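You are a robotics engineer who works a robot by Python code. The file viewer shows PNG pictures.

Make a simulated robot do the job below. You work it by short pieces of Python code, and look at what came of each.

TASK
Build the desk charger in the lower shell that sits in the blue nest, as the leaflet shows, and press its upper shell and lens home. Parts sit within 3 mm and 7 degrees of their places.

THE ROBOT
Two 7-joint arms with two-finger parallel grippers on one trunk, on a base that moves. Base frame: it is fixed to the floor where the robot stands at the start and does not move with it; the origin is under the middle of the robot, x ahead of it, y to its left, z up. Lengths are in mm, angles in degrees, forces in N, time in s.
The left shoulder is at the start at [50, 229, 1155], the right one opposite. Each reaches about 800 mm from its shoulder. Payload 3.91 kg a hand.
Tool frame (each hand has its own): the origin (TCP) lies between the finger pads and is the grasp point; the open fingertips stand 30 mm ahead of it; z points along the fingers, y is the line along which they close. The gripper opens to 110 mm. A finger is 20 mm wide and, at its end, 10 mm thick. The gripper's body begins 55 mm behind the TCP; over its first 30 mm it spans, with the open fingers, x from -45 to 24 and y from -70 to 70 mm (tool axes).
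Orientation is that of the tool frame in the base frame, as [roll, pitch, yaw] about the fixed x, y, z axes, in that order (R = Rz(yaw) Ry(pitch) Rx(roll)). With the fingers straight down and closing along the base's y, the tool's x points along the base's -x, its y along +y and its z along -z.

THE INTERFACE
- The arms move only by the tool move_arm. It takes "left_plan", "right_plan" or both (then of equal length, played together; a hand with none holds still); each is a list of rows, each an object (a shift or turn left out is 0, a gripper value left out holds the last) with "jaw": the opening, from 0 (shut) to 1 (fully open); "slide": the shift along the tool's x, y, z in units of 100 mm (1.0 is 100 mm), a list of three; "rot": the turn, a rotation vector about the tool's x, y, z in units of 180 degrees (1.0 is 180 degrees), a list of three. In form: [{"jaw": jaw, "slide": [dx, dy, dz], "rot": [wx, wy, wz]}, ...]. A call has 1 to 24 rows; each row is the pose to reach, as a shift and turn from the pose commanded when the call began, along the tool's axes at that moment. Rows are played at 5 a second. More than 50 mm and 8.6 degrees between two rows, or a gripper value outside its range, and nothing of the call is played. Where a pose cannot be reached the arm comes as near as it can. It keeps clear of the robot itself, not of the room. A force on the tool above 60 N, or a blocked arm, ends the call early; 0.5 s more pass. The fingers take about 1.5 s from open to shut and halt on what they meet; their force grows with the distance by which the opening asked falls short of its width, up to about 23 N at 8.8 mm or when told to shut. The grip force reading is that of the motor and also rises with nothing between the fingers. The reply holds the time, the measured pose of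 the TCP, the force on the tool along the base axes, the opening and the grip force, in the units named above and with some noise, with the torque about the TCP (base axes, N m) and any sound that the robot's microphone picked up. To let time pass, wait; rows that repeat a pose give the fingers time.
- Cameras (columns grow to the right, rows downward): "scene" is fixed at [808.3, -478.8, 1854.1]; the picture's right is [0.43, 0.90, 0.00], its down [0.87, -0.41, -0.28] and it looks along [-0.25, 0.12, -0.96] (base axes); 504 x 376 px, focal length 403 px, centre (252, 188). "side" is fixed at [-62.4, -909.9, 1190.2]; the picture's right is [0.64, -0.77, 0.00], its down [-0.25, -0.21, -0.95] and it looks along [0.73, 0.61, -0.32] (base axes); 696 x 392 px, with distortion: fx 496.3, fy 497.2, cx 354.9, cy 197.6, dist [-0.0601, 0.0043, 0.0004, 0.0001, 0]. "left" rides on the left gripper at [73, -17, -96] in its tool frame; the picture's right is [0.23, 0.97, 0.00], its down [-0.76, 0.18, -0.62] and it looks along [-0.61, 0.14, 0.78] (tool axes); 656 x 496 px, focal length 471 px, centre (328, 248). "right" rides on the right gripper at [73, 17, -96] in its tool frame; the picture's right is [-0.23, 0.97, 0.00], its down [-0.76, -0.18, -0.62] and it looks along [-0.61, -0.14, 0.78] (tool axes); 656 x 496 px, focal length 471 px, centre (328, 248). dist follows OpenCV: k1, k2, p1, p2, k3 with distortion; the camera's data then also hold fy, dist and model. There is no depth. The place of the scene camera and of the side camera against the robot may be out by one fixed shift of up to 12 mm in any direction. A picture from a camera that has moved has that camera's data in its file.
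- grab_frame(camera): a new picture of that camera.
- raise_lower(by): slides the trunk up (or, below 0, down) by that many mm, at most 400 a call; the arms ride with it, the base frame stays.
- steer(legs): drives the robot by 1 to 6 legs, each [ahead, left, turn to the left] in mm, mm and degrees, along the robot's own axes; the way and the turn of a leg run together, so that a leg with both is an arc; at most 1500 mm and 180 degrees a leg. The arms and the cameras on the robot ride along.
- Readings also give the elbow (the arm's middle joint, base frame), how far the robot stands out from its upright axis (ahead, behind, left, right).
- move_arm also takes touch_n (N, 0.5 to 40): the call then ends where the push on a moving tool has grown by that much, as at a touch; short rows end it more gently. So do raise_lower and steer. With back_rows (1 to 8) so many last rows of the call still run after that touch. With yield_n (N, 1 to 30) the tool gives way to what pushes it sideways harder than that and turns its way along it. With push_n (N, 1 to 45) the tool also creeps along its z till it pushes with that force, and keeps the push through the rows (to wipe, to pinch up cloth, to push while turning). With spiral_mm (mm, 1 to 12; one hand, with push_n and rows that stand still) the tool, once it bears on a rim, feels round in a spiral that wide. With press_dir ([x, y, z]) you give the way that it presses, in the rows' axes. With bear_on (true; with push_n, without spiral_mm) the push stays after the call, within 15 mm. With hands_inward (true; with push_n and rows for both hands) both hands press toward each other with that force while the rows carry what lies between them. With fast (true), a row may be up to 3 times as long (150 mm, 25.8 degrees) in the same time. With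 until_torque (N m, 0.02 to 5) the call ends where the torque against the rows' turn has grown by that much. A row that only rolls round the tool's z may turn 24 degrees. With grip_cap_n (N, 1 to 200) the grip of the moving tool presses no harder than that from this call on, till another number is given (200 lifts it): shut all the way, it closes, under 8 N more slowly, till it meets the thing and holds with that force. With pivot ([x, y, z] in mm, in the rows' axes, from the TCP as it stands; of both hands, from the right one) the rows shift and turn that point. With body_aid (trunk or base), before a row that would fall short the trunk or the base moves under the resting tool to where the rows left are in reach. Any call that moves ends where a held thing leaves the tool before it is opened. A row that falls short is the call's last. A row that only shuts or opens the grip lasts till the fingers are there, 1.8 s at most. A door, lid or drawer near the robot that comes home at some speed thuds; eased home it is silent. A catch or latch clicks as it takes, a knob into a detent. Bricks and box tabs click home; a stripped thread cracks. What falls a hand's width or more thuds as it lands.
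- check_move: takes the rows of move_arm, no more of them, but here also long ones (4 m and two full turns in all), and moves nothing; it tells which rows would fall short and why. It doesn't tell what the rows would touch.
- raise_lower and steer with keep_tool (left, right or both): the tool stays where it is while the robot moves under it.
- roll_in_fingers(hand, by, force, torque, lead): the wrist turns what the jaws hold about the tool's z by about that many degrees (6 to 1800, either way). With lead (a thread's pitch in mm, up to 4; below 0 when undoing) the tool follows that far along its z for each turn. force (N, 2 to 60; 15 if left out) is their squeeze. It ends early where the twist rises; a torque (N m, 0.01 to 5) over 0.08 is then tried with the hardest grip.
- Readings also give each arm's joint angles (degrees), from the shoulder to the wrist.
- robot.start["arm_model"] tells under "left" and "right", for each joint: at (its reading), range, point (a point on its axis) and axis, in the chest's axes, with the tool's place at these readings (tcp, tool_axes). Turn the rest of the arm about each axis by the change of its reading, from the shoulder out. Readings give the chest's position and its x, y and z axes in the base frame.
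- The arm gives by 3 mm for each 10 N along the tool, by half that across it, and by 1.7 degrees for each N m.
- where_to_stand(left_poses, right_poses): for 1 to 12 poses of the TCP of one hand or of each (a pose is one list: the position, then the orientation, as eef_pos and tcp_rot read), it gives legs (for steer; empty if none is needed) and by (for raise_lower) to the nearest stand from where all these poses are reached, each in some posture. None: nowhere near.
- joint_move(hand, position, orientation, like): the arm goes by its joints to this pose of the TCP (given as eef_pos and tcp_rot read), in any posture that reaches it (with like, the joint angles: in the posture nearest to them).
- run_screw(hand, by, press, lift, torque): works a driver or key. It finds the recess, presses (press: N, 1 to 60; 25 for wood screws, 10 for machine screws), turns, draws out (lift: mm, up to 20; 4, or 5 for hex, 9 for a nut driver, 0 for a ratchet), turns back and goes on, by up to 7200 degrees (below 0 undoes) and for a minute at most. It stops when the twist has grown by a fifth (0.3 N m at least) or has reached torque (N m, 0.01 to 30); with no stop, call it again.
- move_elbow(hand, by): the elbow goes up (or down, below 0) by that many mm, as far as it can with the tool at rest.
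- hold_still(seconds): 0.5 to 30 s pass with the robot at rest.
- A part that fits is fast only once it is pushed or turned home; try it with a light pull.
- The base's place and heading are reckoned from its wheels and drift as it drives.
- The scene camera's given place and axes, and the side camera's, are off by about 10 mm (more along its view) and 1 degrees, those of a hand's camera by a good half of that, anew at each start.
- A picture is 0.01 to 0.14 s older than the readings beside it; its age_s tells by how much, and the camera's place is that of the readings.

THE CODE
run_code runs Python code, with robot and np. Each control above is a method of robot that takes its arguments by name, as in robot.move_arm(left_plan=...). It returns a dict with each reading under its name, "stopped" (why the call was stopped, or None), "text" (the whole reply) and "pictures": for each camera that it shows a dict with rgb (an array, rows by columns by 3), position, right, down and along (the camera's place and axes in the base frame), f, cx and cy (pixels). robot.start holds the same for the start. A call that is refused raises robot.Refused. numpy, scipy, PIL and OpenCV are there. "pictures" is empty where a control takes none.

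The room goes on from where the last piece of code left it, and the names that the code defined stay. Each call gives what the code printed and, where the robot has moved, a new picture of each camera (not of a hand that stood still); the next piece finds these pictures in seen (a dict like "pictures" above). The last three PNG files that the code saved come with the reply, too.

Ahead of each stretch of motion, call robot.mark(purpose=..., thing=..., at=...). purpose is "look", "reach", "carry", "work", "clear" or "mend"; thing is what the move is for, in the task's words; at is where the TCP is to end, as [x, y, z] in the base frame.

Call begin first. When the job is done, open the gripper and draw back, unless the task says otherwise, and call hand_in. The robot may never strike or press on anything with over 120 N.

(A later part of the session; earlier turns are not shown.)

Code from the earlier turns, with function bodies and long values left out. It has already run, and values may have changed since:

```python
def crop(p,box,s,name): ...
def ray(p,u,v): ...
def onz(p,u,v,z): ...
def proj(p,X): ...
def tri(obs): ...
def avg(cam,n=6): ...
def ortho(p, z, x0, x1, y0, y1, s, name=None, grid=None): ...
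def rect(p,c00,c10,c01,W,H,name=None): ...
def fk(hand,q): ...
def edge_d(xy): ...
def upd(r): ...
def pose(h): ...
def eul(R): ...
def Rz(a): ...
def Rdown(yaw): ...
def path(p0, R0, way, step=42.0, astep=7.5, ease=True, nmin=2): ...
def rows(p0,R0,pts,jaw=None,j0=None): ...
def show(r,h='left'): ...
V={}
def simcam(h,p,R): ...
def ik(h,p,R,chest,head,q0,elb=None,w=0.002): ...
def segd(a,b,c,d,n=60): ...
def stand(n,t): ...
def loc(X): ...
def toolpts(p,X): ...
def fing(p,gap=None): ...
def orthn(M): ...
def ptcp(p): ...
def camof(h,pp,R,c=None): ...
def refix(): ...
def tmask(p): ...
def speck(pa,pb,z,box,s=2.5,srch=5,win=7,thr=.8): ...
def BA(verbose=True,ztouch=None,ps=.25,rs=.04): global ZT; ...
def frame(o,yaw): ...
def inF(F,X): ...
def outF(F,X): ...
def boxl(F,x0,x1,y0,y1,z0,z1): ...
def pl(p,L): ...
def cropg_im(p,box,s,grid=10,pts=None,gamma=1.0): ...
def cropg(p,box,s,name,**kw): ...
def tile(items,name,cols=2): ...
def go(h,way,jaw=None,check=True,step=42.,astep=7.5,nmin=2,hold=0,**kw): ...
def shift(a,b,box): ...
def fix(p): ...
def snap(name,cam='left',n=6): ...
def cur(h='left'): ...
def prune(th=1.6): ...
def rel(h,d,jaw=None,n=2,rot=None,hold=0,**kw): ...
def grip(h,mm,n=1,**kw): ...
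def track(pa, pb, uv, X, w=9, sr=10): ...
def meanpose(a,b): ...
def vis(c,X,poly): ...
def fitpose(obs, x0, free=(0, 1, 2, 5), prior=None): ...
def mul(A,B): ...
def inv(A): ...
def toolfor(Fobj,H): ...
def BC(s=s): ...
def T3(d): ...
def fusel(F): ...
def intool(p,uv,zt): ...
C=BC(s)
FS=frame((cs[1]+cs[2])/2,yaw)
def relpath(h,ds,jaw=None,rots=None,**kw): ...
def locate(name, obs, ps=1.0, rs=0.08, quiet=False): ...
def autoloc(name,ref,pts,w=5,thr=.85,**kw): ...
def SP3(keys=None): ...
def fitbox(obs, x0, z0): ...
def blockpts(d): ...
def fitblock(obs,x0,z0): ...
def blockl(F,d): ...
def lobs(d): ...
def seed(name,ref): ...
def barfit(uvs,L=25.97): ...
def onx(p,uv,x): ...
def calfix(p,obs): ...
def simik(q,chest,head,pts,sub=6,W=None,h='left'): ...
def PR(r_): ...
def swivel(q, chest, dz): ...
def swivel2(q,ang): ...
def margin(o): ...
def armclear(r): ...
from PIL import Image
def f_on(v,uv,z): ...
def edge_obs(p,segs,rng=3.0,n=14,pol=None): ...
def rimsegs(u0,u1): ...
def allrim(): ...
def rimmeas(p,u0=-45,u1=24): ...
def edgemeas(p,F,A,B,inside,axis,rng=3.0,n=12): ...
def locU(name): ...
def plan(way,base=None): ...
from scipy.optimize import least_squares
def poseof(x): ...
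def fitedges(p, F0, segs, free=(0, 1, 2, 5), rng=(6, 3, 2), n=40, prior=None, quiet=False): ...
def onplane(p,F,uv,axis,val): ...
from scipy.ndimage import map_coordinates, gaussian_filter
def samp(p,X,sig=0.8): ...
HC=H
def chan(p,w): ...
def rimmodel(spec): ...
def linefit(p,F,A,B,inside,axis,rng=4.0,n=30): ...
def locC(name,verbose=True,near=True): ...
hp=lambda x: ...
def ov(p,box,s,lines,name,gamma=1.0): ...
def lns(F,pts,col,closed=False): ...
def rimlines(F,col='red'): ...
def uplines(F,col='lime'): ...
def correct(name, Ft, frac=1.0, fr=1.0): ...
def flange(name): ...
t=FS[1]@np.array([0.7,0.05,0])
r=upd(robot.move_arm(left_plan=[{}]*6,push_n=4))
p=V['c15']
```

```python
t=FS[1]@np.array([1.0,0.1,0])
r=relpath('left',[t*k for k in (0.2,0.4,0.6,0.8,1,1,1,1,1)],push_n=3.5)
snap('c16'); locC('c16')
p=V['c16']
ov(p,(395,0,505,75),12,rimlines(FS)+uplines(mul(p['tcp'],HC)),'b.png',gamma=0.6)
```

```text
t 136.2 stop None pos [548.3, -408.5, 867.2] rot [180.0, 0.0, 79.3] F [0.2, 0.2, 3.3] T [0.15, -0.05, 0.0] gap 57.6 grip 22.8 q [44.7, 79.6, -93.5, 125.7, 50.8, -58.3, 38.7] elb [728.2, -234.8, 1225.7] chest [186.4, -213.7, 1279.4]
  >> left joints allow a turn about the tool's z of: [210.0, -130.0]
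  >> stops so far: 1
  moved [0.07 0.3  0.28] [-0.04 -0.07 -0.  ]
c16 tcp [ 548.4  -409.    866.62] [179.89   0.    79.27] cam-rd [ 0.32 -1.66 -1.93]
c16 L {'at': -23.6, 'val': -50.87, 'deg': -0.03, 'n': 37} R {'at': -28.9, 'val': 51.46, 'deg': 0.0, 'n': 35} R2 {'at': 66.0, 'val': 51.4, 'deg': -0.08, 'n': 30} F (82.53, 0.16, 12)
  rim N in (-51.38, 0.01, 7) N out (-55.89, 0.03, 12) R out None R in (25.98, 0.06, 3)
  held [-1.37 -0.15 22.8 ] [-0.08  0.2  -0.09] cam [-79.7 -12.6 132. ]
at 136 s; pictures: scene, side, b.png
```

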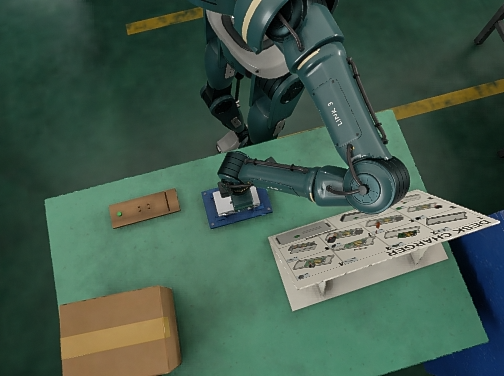

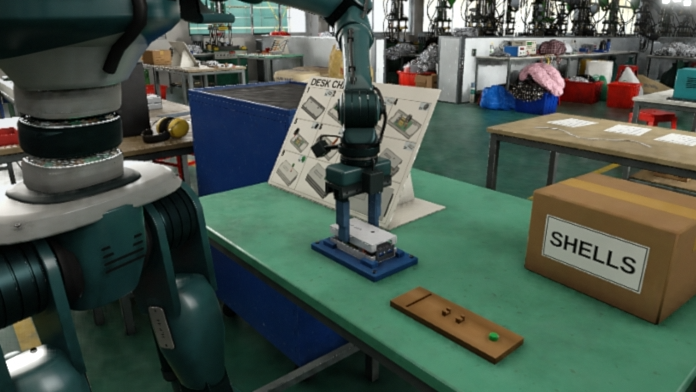

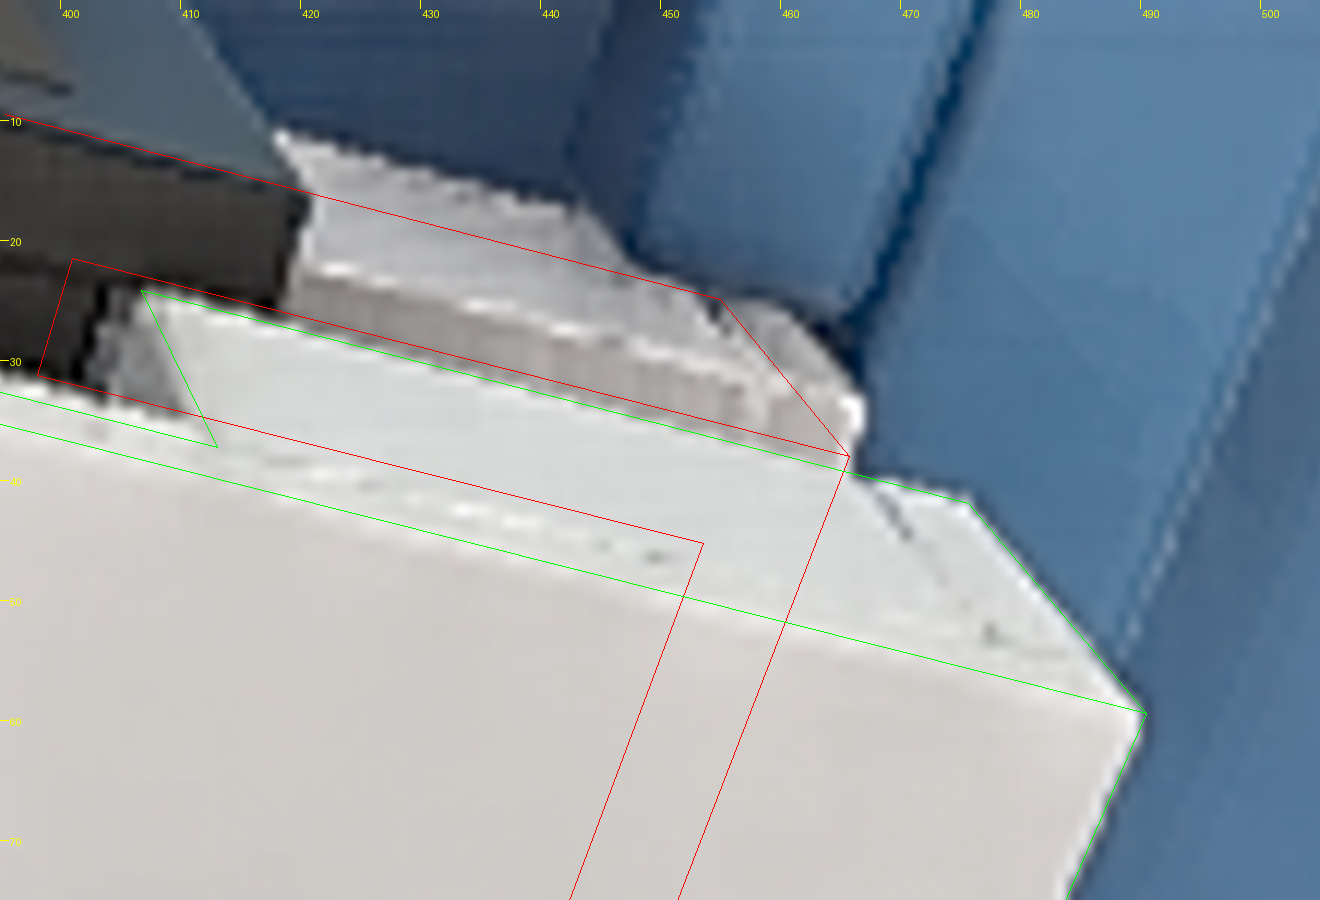

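```python
t=FS[1]@np.array([0.85,0.1,0])
r=relpath('left',[t*k for k in (0.25,0.5,0.75,1,1,1,1,1)],push_n=3)
snap('c17'); locC('c17')
p=V['c17']
ov(p,(395,0,505,75),12,rimlines(FS)+uplines(mul(p['tcp'],HC)),'b.png',gamma=0.6)
```

```text
t 138.3 stop None pos [547.3, -411.4, 861.2] rot [-180.0, 0.2, 79.2] F [0.3, -0.7, -0.9] T [-0.05, -0.01, 0.0] gap 57.6 grip 22.9 q [44.2, 78.9, -93.6, 124.6, 50.2, -57.4, 38.8] elb [725.7, -239.2, 1222.4] chest [186.6, -213.8, 1279.4]
  >> left joints allow a turn about the tool's z of: [210.0, -130.0]
  >> stops so far: 1
  moved [-0.7  -2.52 -5.41] [-0.2   0.11 -0.05]
c17 tcp [ 547.69 -411.52  861.21] [179.96   0.22  79.22] cam-rd [ 1.31 -0.4   0.02]
c17 L {'at': -22.3, 'val': -51.8, 'deg': -0.09, 'n': 35} R {'at': -27.6, 'val': 50.94, 'deg': -0.08, 'n': 37} R2 {'at': 65.8, 'val': 50.74, 'deg': -0.2, 'n': 30} F (83.69, 0.1, 12)
  rim N in None N out (-54.3, 0.06, 12) R out (28.48, 0.51, 9) R in None
  held [ 1.3  -0.41 17.42] [-0.16 -0.02 -0.14] cam [-77.4 -12.7 126.4]
at 138 s; pictures: scene, left, side, b.png
```

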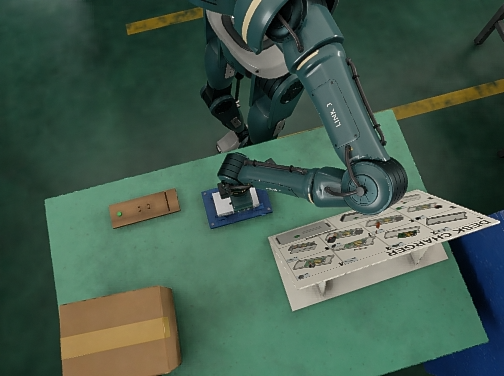

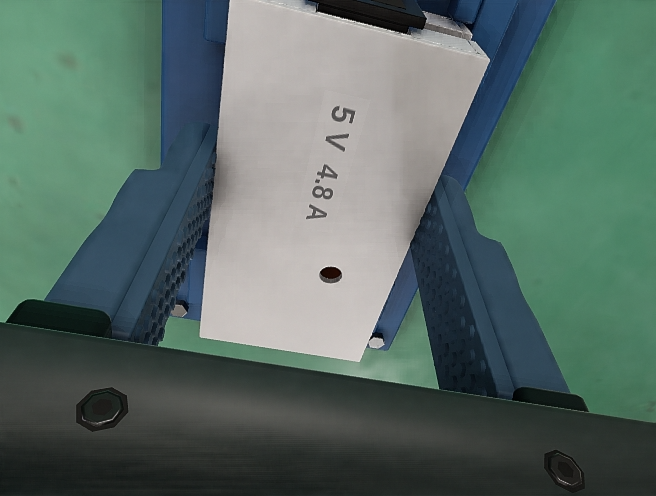

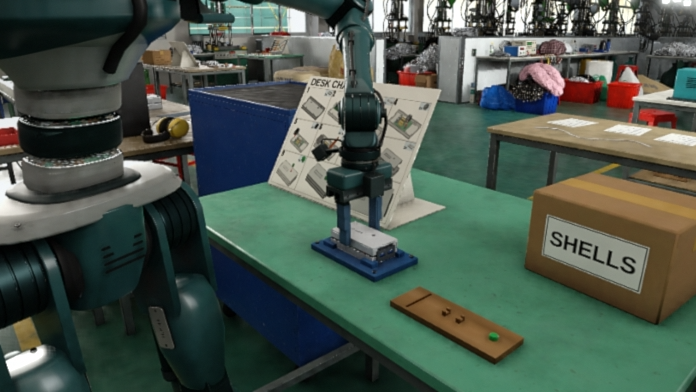

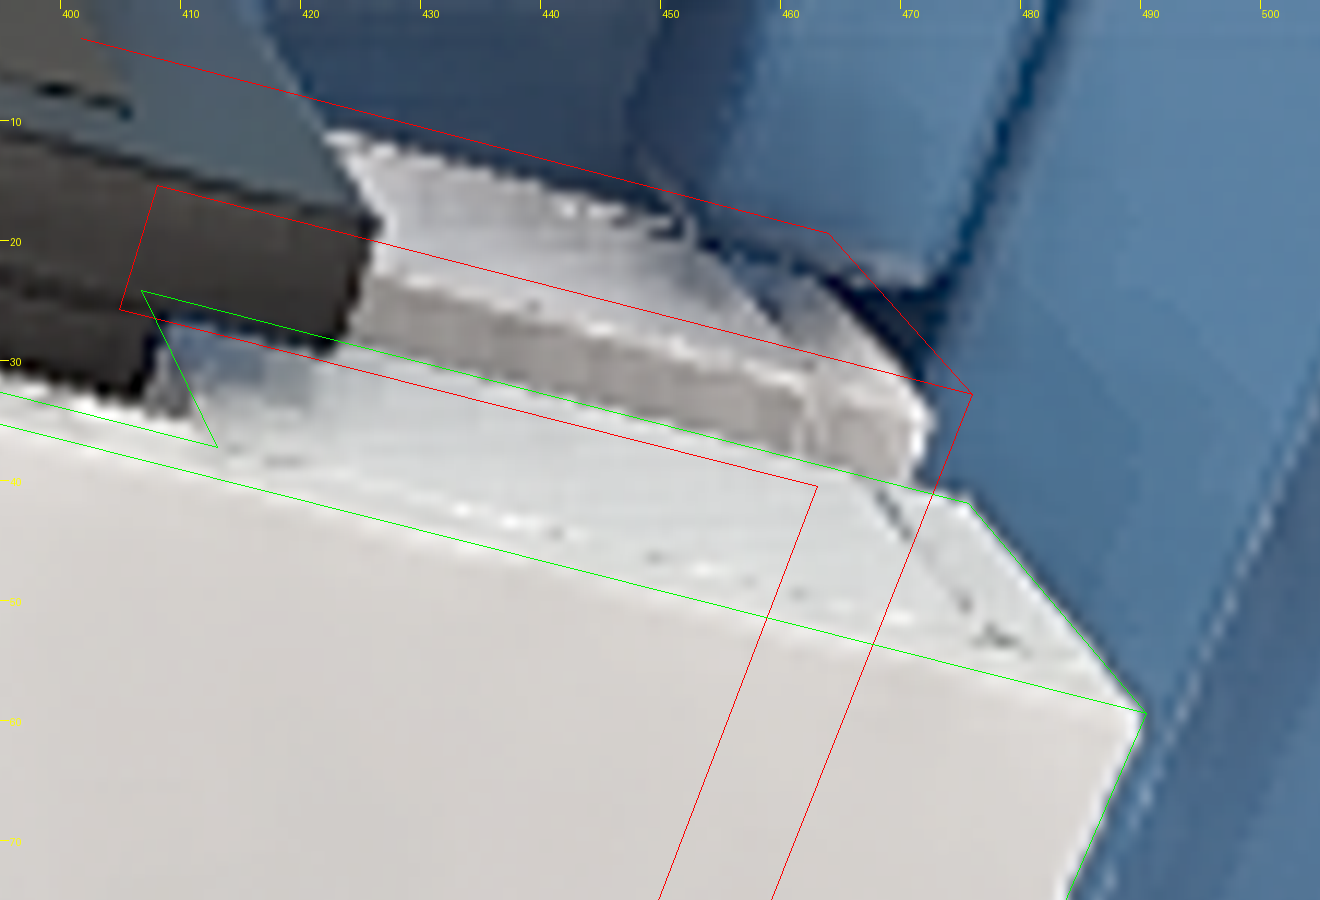

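```python
t=FS[1]@np.array([-0.85,-0.25,0])
r=relpath('left',[t*0.6,t,t+[0,0,-0.2]])
snap('c18'); locC('c18')
p=V['c18']
ov(p,(395,0,505,75),12,rimlines(FS)+uplines(mul(p['tcp'],HC)),'b.png',gamma=0.9)
```

```text
t 139.1 stop None pos [549.2, -410.0, 861.8] rot [179.9, 0.2, 79.2] F [-0.1, -0.1, -0.7] T [0.02, 0.0, 0.04] gap 57.6 grip 22.9 q [44.1, 79.1, -93.7, 124.8, 50.1, -57.4, 38.9] elb [724.5, -238.9, 1222.4] chest [186.6, -213.8, 1279.4]
  >> left joints allow a turn about the tool's z of: [210.0, -130.0]
  >> stops so far: 1
  moved [1.24 0.93 0.49] [-0.06 -0.04  0.05]
c18 tcp [ 548.93 -410.59  861.7 ] [179.91   0.27  79.26] cam-rd [-0.9  -1.97 -0.34]
c18 L {'at': -23.1, 'val': -50.68, 'deg': -0.05, 'n': 36} R {'at': -28.7, 'val': 52.17, 'deg': -0.05, 'n': 36} R2 {'at': 66.2, 'val': 52.06, 'deg': 0.01, 'n': 30} F (84.15, 0.14, 12)
  rim N in None N out (-54.43, 0.06, 12) R out (29.36, 0.12, 4) R in (25.36, 0.06, 3)
  held [ 0.18  0.66 17.92] [-0.11 -0.07 -0.09] cam [-78.6 -11.8 126.8]
at 139 s; pictures: scene, side, b.png
```

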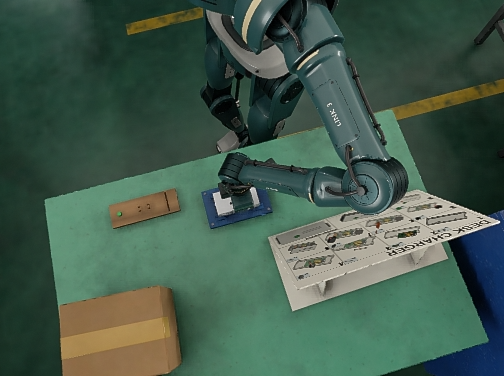

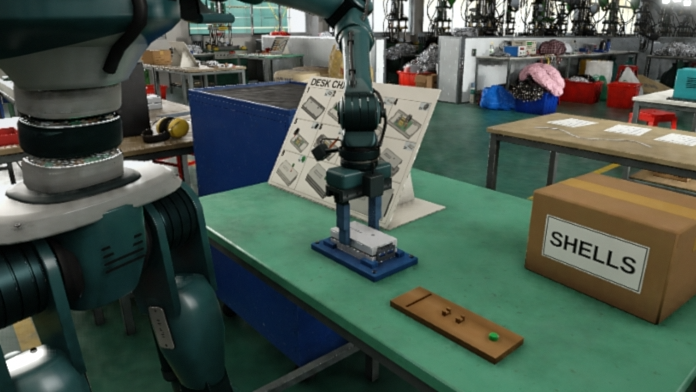

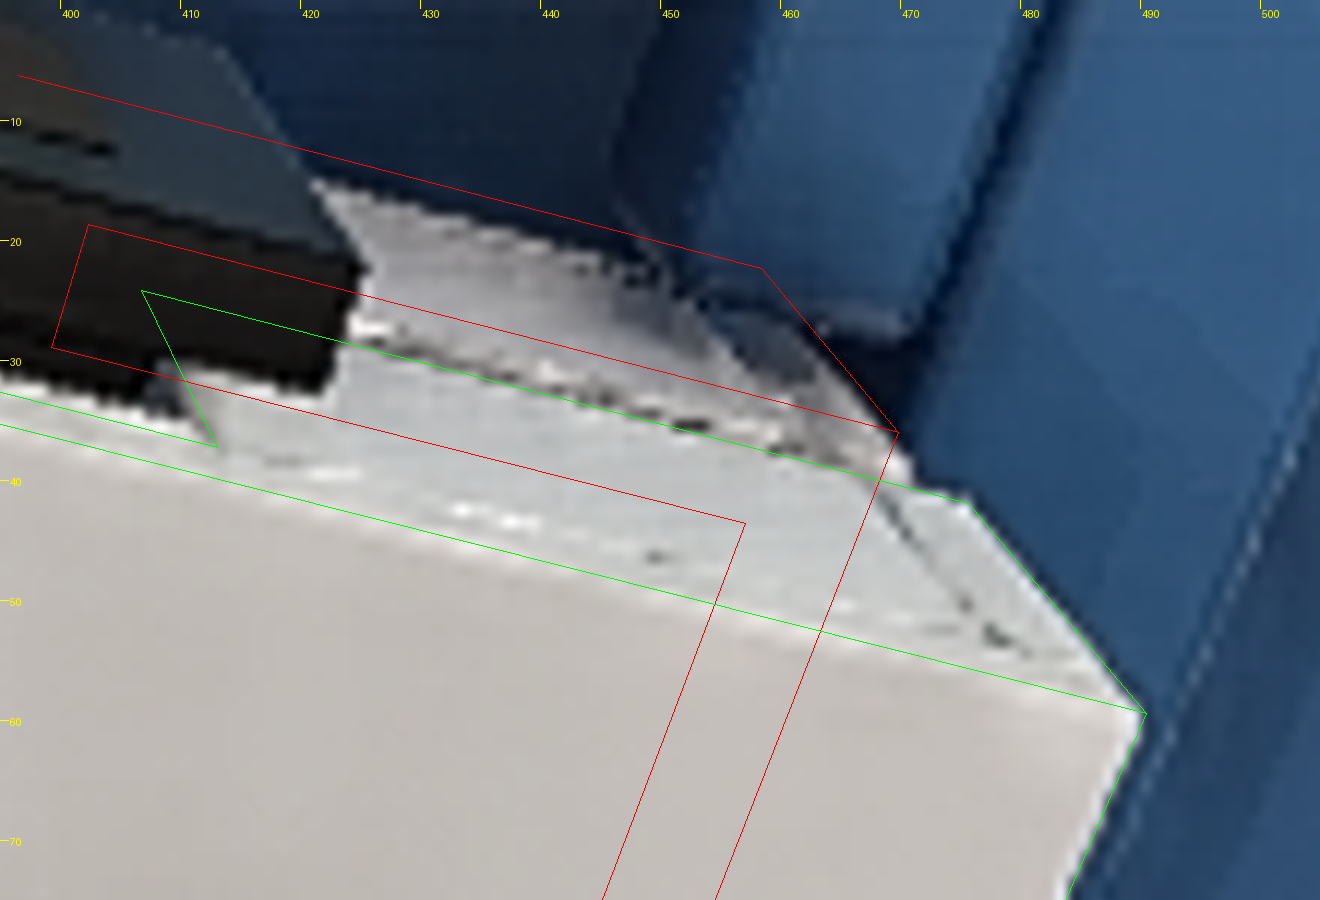

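```python
t=FS[1]@np.array([0.35,-0.1,0])
r=relpath('left',[t*k for k in (0.7,1,1,1,1,1)],push_n=5)
print([ (k,r[k]) for k in r if 'sound' in k or 'hear' in k])
snap('c19'); locC('c19')
p=V['c19']
ov(p,(395,0,505,75),12,rimlines(FS)+uplines(mul(p['tcp'],HC)),'b.png',gamma=0.9)
sd=avg('side',12); Image.fromarray(np.clip(sd['rgb'],0,255).astype(np.uint8)[210:285,305:425]).resize((1320,825),Image.BICUBIC).save('a.png')
```

```text
t 140.5 stop None pos [548.3, -411.2, 857.9] rot [179.9, 0.3, 79.2] F [0.8, 1.0, 6.4] T [-0.04, -0.03, 0.01] gap 57.6 grip 23.0 q [43.7, 78.5, -93.7, 124.1, 49.6, -57.1, 39.1] elb [725.8, -237.7, 1225.0] chest [186.3, -213.5, 1279.4]
  >> left joints allow a turn about the tool's z of: [210.0, -130.0]
  >> heard: snap
  >> stops so far: 1
  moved [-0.45 -0.45 -4.13] [-0.02 -0.02 -0.  ]
[('heard', 'snap')]
c19 tcp [ 548.48 -411.04  857.56] [179.89   0.28  79.26] cam-rd [ 0.61  0.53 -1.12]
c19 L {'at': -23.1, 'val': -50.71, 'deg': -0.03, 'n': 36} R {'at': -28.1, 'val': 51.76, 'deg': -0.07, 'n': 36} R2 {'at': 66.1, 'val': 51.63, 'deg': -0.15, 'n': 30} F (83.78, 0.13, 12)
  rim N in (-51.71, 0.01, 5) N out (-54.73, 0.57, 6) R out (30.15, 0.08, 6) R in (27.24, 0.04, 3)
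  held [ 0.71  0.31 13.79] [-0.08 -0.09 -0.09] cam [-78.1 -12.2 122.6]
at 141 s; pictures: scene, left, side, b.png, a.png
```

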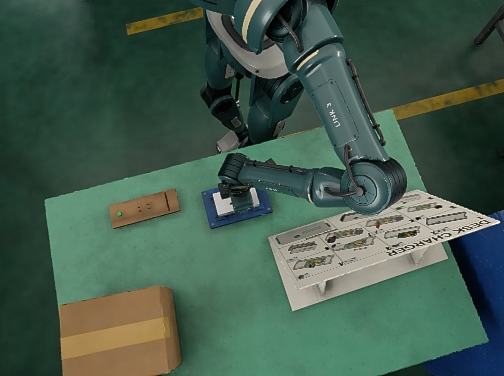

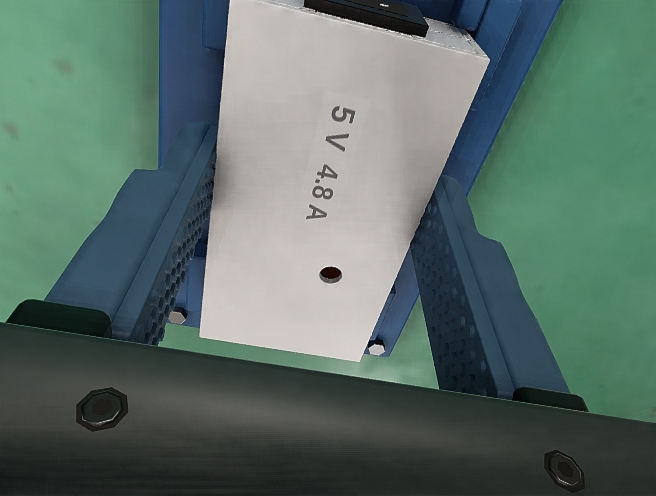

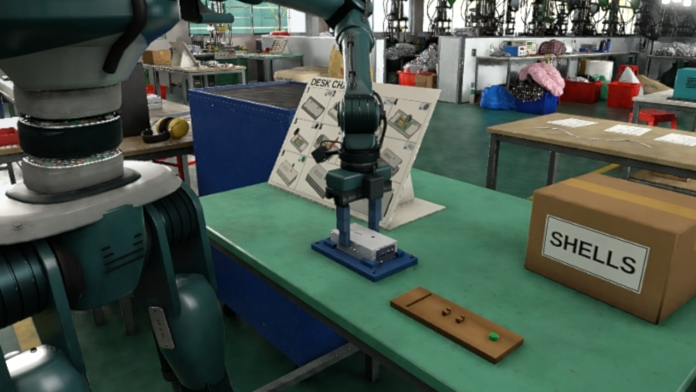

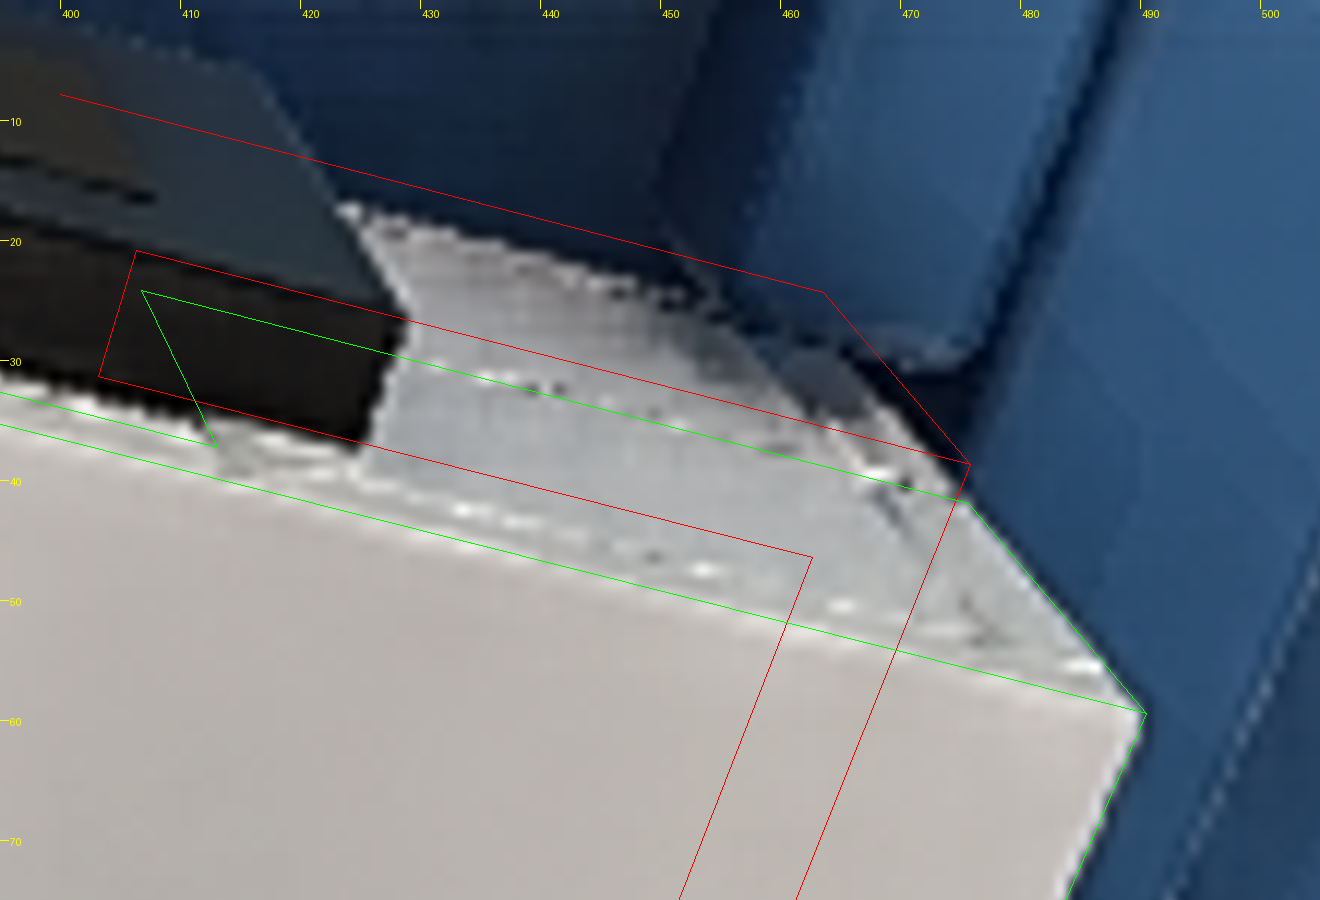

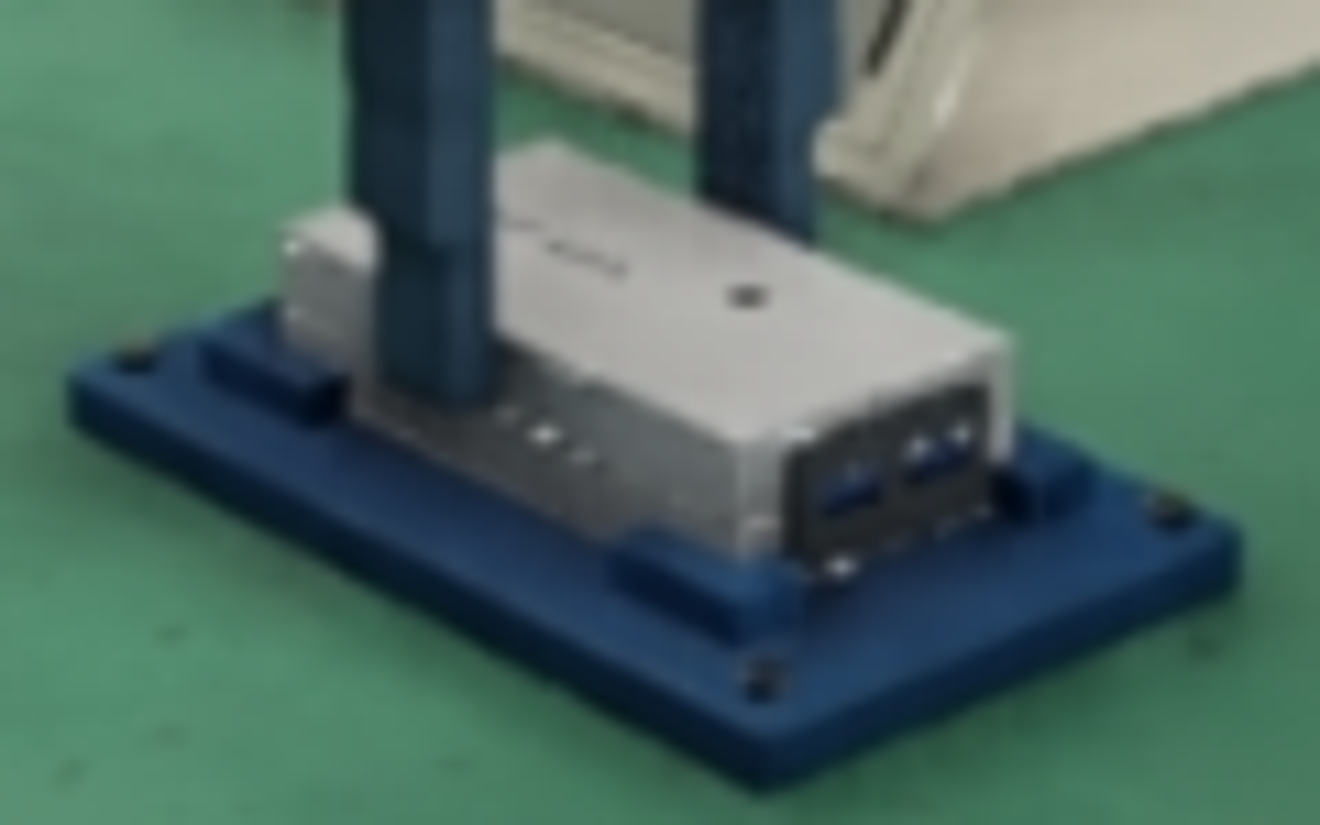

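```python
robot.mark(purpose='work',thing='upper shell',at=cur()[0].tolist())
r=upd(robot.move_arm(left_plan=[{}]*5,push_n=20)); show(r)
snap('c20'); locC('c20',near=False)
LP=np.array([439.4,-706.9,816.])
its=[]
for n in V:
    p=V[n]
    try:
        uv=proj(p,LP)[0]; d=np.dot(LP-np.array(p['position']),p['along'])
        if d>0 and 0<uv[0]<656 and 0<uv[1]<380 and d<330: print(n,np.round(uv),round(d), np.round(p['position']))
    except Exception as e: pass
tile([(V['f1'],(116,87,176,147),10),(V['f3'],(63,91,123,151),10),(V['leaf'],(420,130,460,170),15),(V['leaf'],(450,100,490,140),15)],'a.png',2)
```

```text
t 141.7 stop None pos [548.1, -411.2, 857.8] rot [179.8, 0.3, 79.3] F [2.0, 2.6, 19.4] T [0.06, 0.0, 0.04] gap 57.6 grip 22.9 q [43.6, 78.4, -93.7, 124.0, 49.6, -57.0, 39.1] elb [725.2, -239.7, 1221.0] chest [185.7, -212.9, 1281.2]
  >> left joints allow a turn about the tool's z of: [220.0, -130.0]
  >> stops so far: 1
c20 tcp [ 548.29 -411.01  857.43] [179.8    0.31  79.32] cam-rd [ 0.62  0.65 -1.25]
c20 L {'at': -23.1, 'val': -50.74, 'deg': 0.01, 'n': 36} R {'at': -28.1, 'val': 51.76, 'deg': -0.02, 'n': 36} R2 {'at': 66.1, 'val': 51.68, 'deg': 0.12, 'n': 30} F (83.75, 0.15, 12)
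  held [ 0.72  0.15 13.65] [ 0.   -0.11 -0.03] cam [-78.1 -12.6 122.4]
w1 [ 71. 126.] 264 [ 456. -524. 1064.]
f1 [150. 110.] 167 [ 372. -647.  977.]
f2 [109. 105.] 132 [ 386. -646.  944.]
f3 [ 99. 116.] 127 [ 386. -646.  937.]
at 142 s; pictures: scene, side, a.png
```

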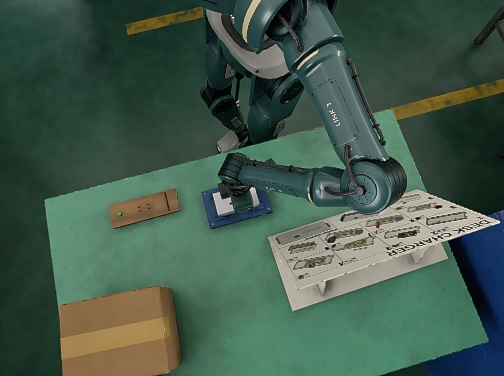

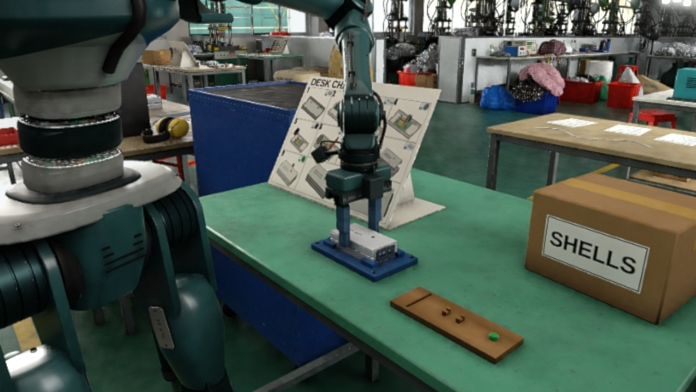

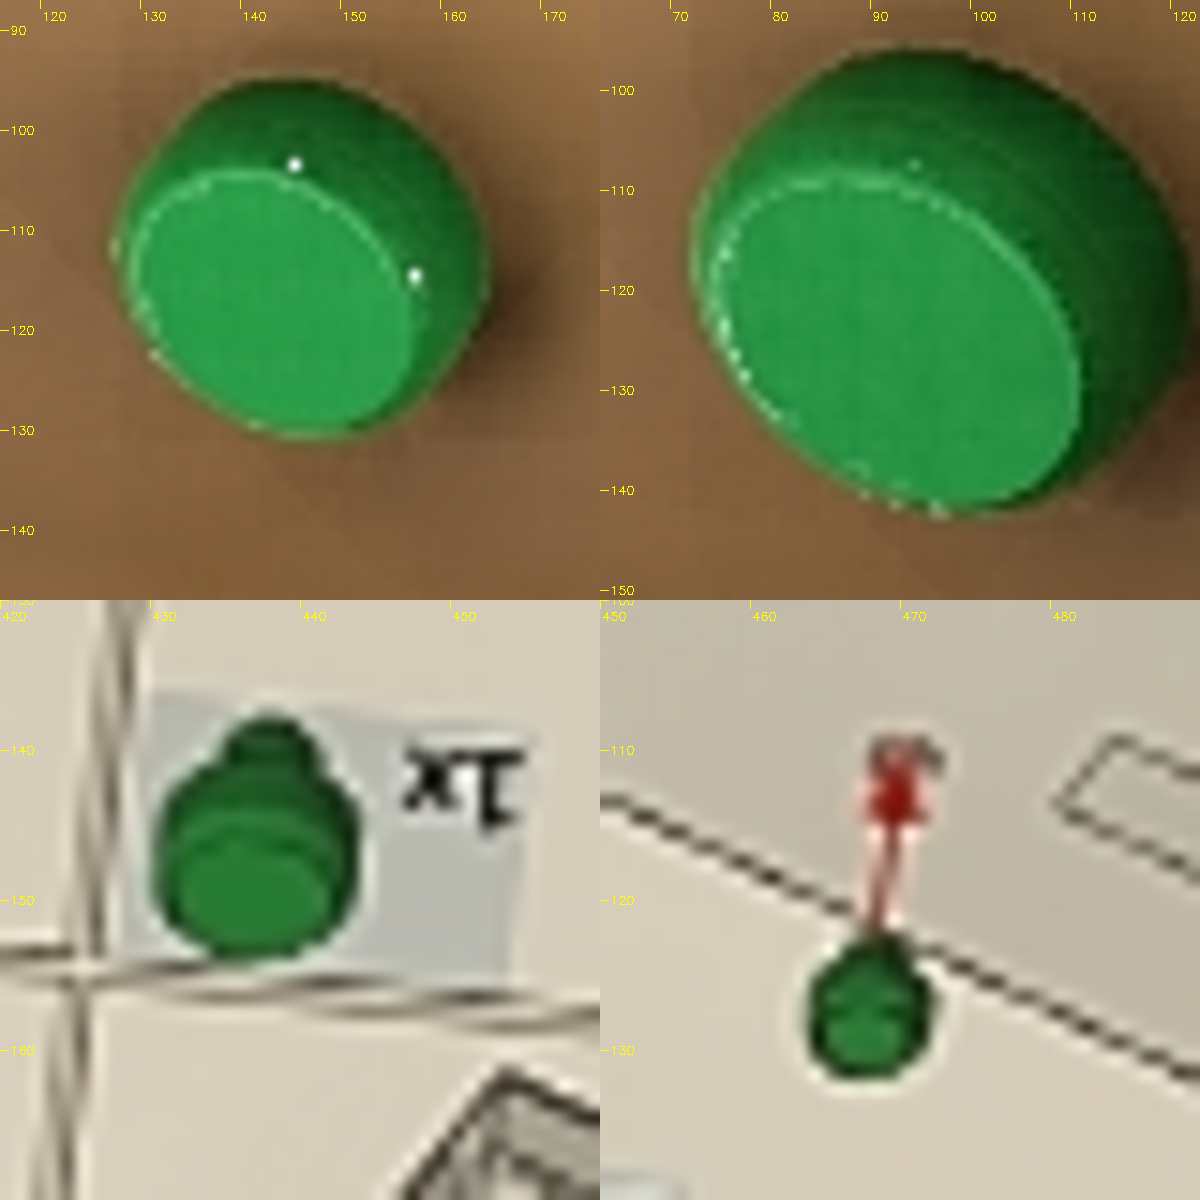

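```python
from scipy.spatial import ConvexHull
def green_outline(p,c,rmax=32):
    im=p['rgb'].astype(float); g=gaussian_filter((im[:,:,1]-im[:,:,0])/(im[:,:,1]+im[:,:,0]+10),0.5)
    out=[]
    for a in np.radians(np.arange(0,360,6)):
        s=np.arange(5,rmax,0.1); P=np.array(c)[None]+s[:,None]*np.array([np.cos(a),np.sin(a)])
        v=map_coordinates(g,[P[:,1]-.5,P[:,0]-.5],order=1); d=v[:-20]-v[20:]; i=np.argmax(d); out.append(P[i+10])
    return np.array(out)
th=np.radians(np.arange(0,360,5))
def circ(c,r,z): return np.c_[c[0]+r*np.cos(th),c[1]+r*np.sin(th),np.full(len(th),z)]
def hulld(uv,Q):
    h=ConvexHull(uv); return (Q@h.equations[:,:2].T+h.equations[:,2]).max(1)
def lenspts(x):
    cx,cy,zt,r1,r2,h1,h2=x
    return np.vstack([circ((cx,cy),r1,zt),circ((cx,cy),r2,zt-h1),circ((cx,cy),r2,zt-h2)])
O={n:green_outline(C[n],proj(C[n],np.array([439,-707.5,814.]))[0]) for n in ('f1','f2','f3')}
topm={'f1':[(128.9,114),(132,107),(140,104),(148,106.5),(155,113),(157.6,121),(154,128),(146,130.8)],
      'f3':[(74.2,120),(77,112),(86,108.6),(96,110.5),(105,116.5),(110.5,125),(111,131),(107,138.5),(99,142.3),(84,136.7)]}
def f(x):
    e=[hulld(proj(C[n],lenspts(x)),O[n]) for n in O]
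    e+=[2*hulld(proj(C[n],circ(x[:2],x[3],x[2])),np.array(topm[n])) for n in topm]
    return np.concatenate(e)
s=least_squares(f,[439,-707,819,5,6,2,7],loss='soft_l1',f_scale=0.4); print(np.round(s.x,2),np.sqrt(np.mean(s.fun**2)), 'bottom',s.x[2]-s.x[6])
LX=s.x
ims=[]
for n in ('f1','f3'):
    c=proj(C[n],np.array([LX[0],LX[1],LX[2]-3]))[0].astype(int); L=[]
    for r_,z in ((LX[3],LX[2]),(LX[4],LX[2]-LX[5]),(LX[4],LX[2]-LX[6])):
        P=circ(LX[:2],r_,z); L+=[(P[i],P[i+1],'red') for i in range(0,len(P)-1,2)]
    ims.append(np.array(ov(C[n],(int(c[0]-32),int(c[1]-32),int(c[0]+32),int(c[1]+32)),10,L,None,gamma=0.7)))
Image.fromarray(np.hstack(ims)).save('a.png')
Image.fromarray(C['f1']['rgb']).save('b.png')
sd=avg('side',12); Image.fromarray(np.clip(sd['rgb'],0,255).astype(np.uint8)[295:365,430:530]).resize((1200,840),Image.BICUBIC).save('c.png')
```

```text
[ 442.14 -709.88  816.59    4.82    5.77    1.58    5.71] 0.43001942161082357 bottom 810.8816891630134
at 142 s; pictures: a.png, b.png, c.png
```

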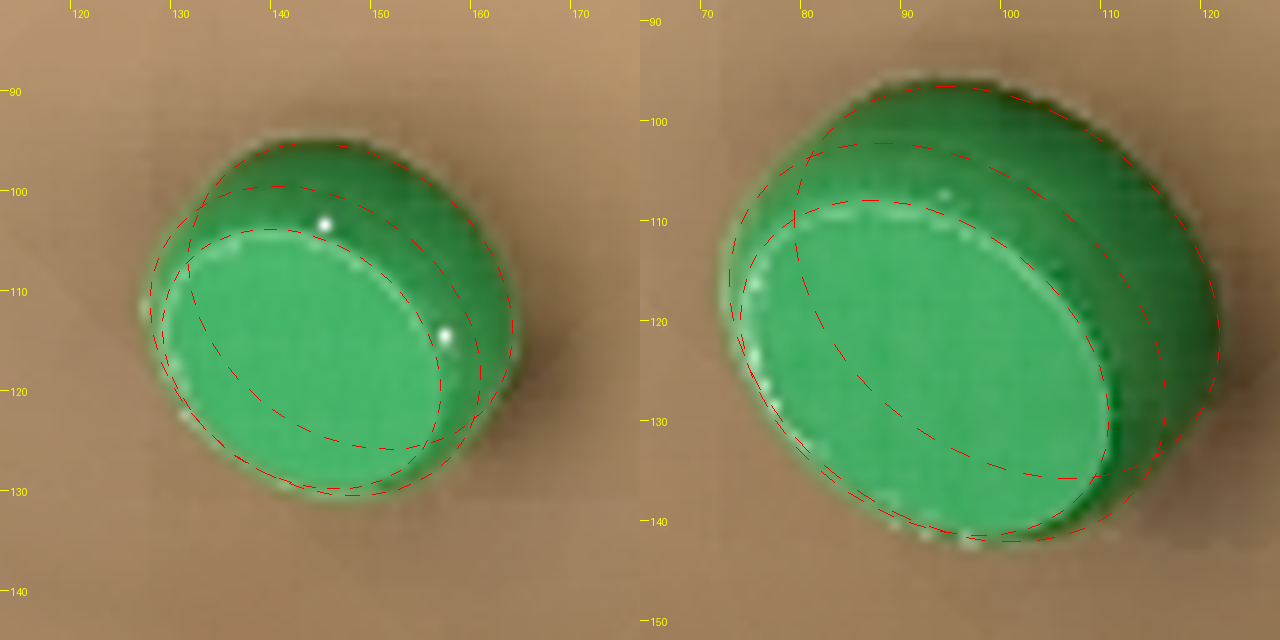

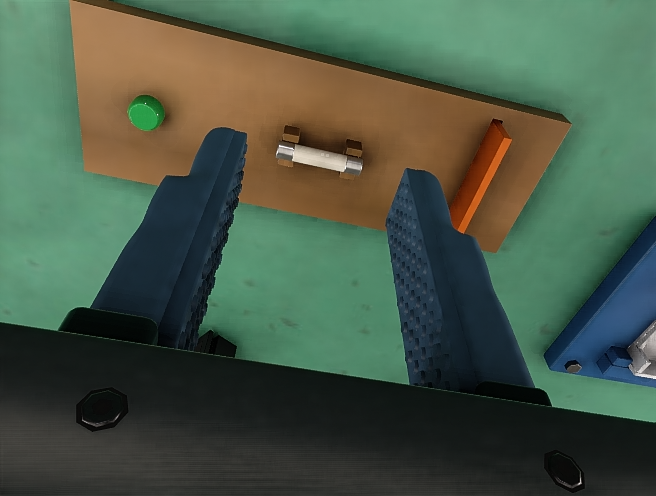

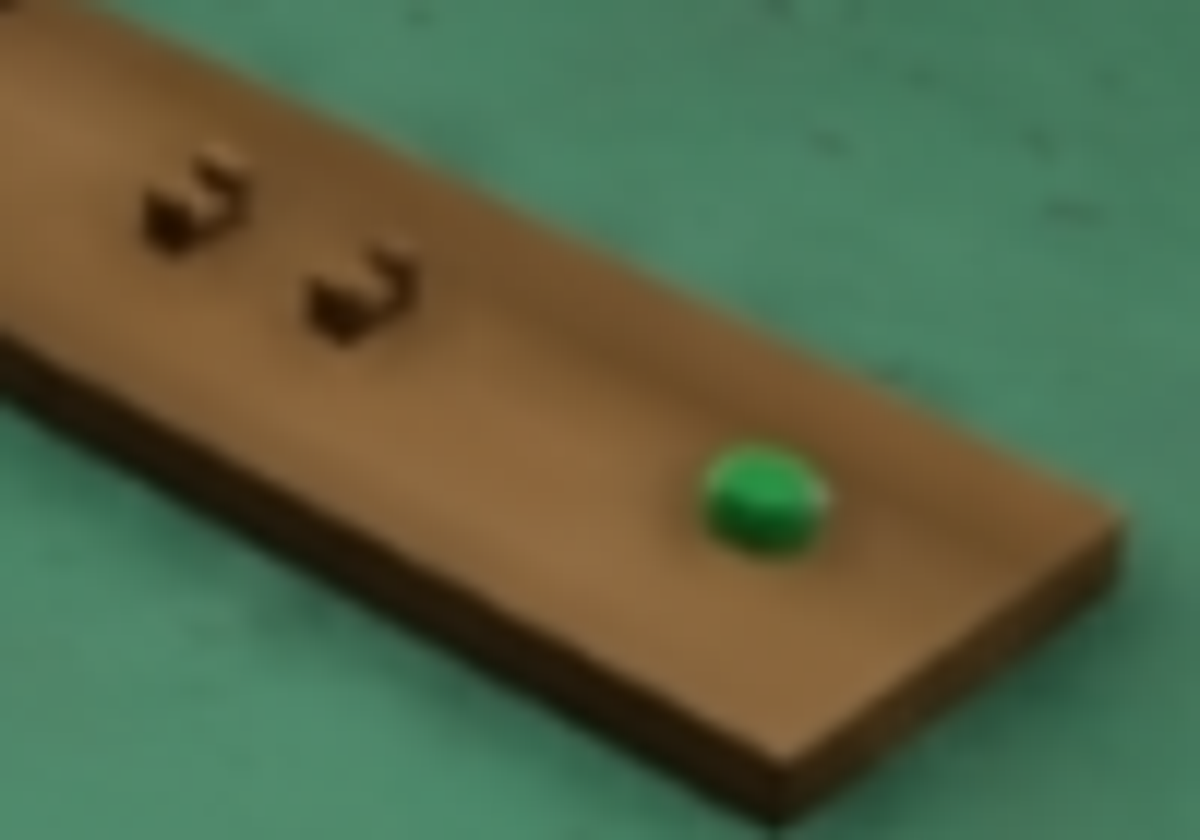

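```python
p0,R0=cur()
robot.mark(purpose='clear',thing='upper shell',at=(p0+[0,0,26]).tolist())
r=upd(robot.move_arm(left_plan=plan([(p0+[0,0,3.0],R0,None),(p0+[0,0,5.3],R0,None),(p0+[0,0,5.3],R0,66),(p0+[0,0,16],R0,66),(p0+[0,0,32],R0,66)]))); show(r)
snap('c21'); p=V['c21']
TOP3=[((-50,-29,0),(-15,-29,0),(0,1,0)),((-50,29,0),(-15,29,0),(0,-1,0)),((55,-22,0),(55,22,0),(-1,0,0)),((-55,13,0),(-55,27,0),(1,0,0))]
FT=fitedges(p,mul(FS,poseof([0.7,0.2,14,0,0,0])),TOP3,rng=(5,2,1.5))
print(np.round(inF(FS,FT[0]),2))
Image.fromarray(V['c21']['rgb']).resize((1312,992),Image.LANCZOS).save('a.png')
```

```text
t 143.3 stop None pos [550.2, -409.8, 882.6] rot [179.8, 0.3, 79.3] F [0.4, 0.2, 0.6] T [-0.01, -0.03, 0.02] gap 66.4 grip 0.2 q [45.2, 81.5, -91.9, 128.1, 52.2, -59.7, 38.1] elb [728.0, -230.2, 1233.3] chest [185.9, -212.8, 1279.8]
  >> left joints allow a turn about the tool's z of: [210.0, -130.0]
  >> stops so far: 1
c21 tcp [ 549.68 -410.62  882.76] [179.76   0.32  79.28] cam-rd [-1.74 -2.74  0.53]
  fit [ 547.46 -420.33  839.37] [   0.      0.   -100.48] res [(27, 0.04), (29, -0.05), (36, -0.04), (9, 0.13)] rms 0.16
[ 0.25  0.91 14.04]
at 143 s; pictures: scene, left, side, a.png
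```

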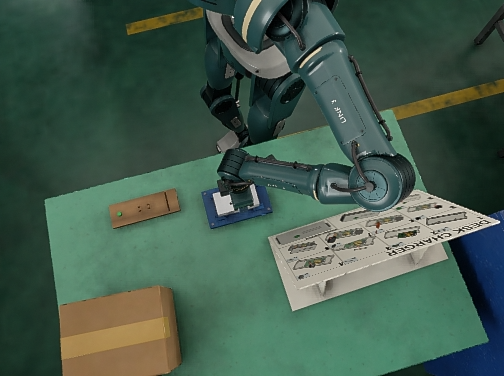

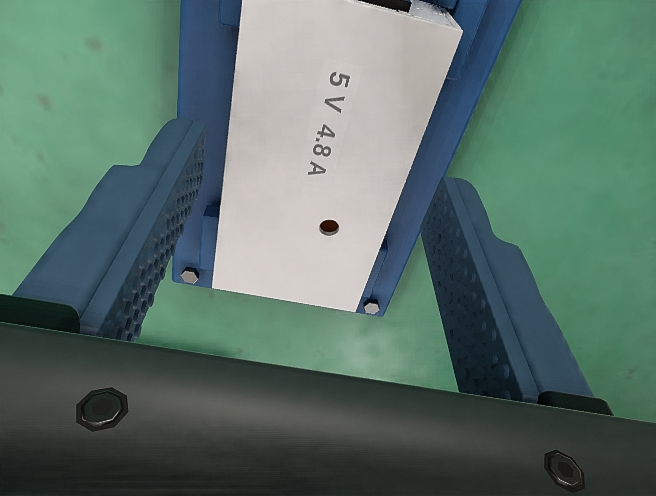

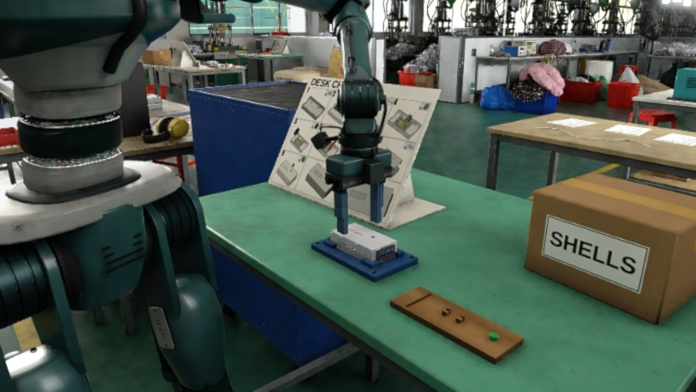

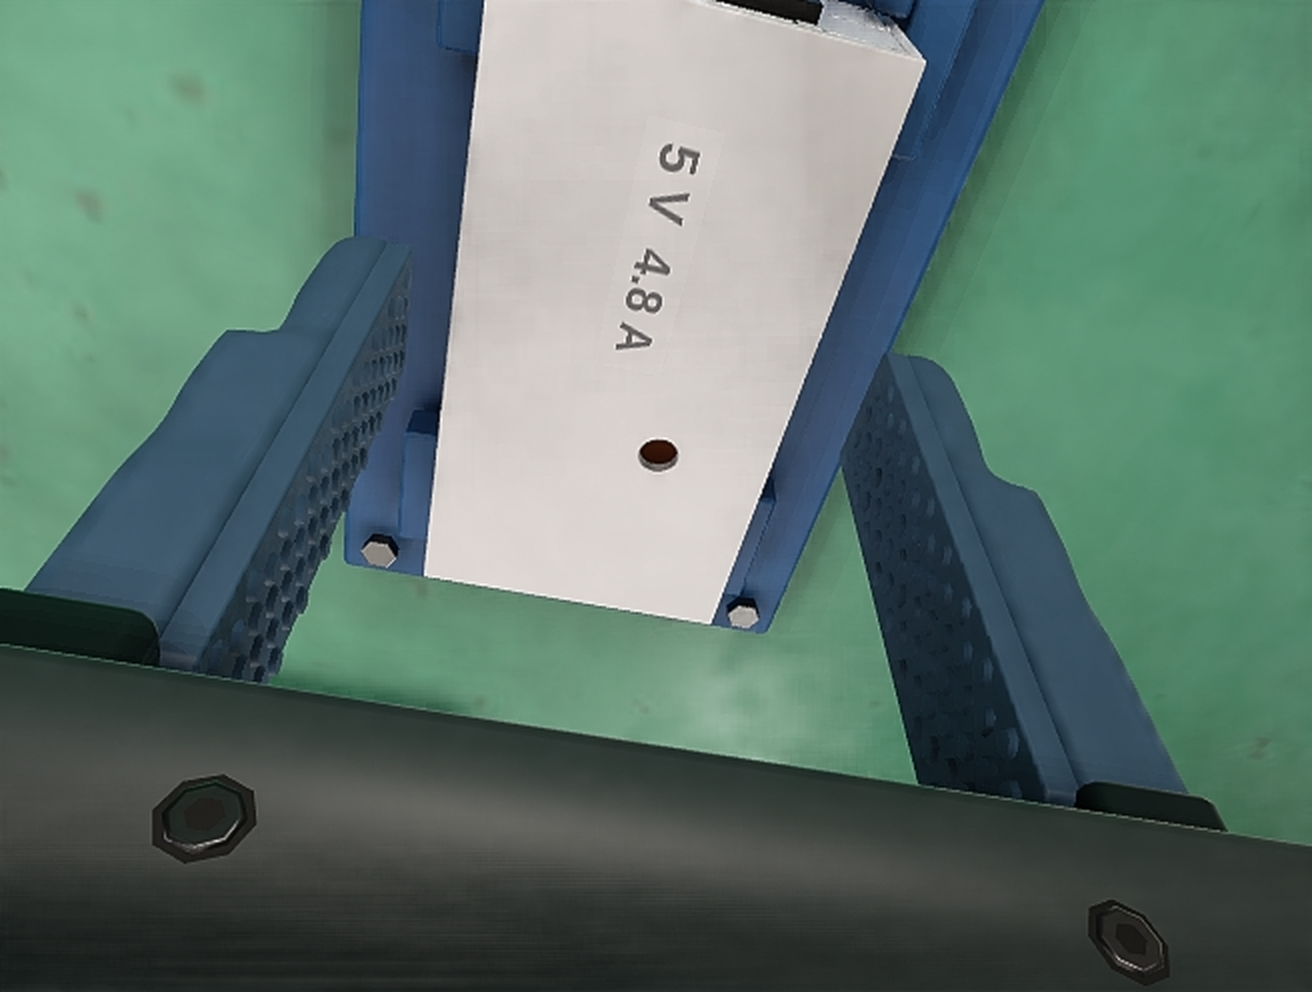

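```python
robot.mark(purpose='reach',thing='lens',at=[442.2,-709.9,840.8])
p0,R0=cur()
Rl=Rdown(-100.5)
way=[(np.array([535,-455,890.]),Rl),(np.array([460,-665,880.]),Rl),(np.array([443.5,-706,866.]),Rl),(np.array([442.2,-709.9,854.]),Rl)]
r=go('left',way,jaw=24,step=34,astep=7)
snap('l1'); p=V['l1']
uv=proj(p,np.array([442.2,-709.9,814.]))[0]; print(uv)
Image.fromarray(p['rgb']).resize((1312,992),Image.LANCZOS).save('a.png')
```

```text
t 145.9 stop None pos [440.6, -708.9, 853.5] rot [-179.7, 0.1, 79.2] F [-0.1, 0.0, -0.3] T [0.04, -0.03, 0.0] gap 24.3 grip 0.0 q [60.3, 26.2, -84.0, 64.8, 68.8, -72.1, 21.2] elb [576.3, -458.6, 1142.6] chest [186.5, -215.0, 1282.8]
  >> left joints allow a turn about the tool's z of: [190.0, -200.0]
  >> stops so far: 1
  err [-2.37  0.69 -0.5 ] [-0.07  0.38 -0.24]
l1 tcp [ 439.83 -709.21  853.5 ] [-179.64    0.14   79.26] cam-rd [-2.57 -1.05  0.01]
[330.  166.5]
at 146 s; pictures: scene, left, side, a.png
```

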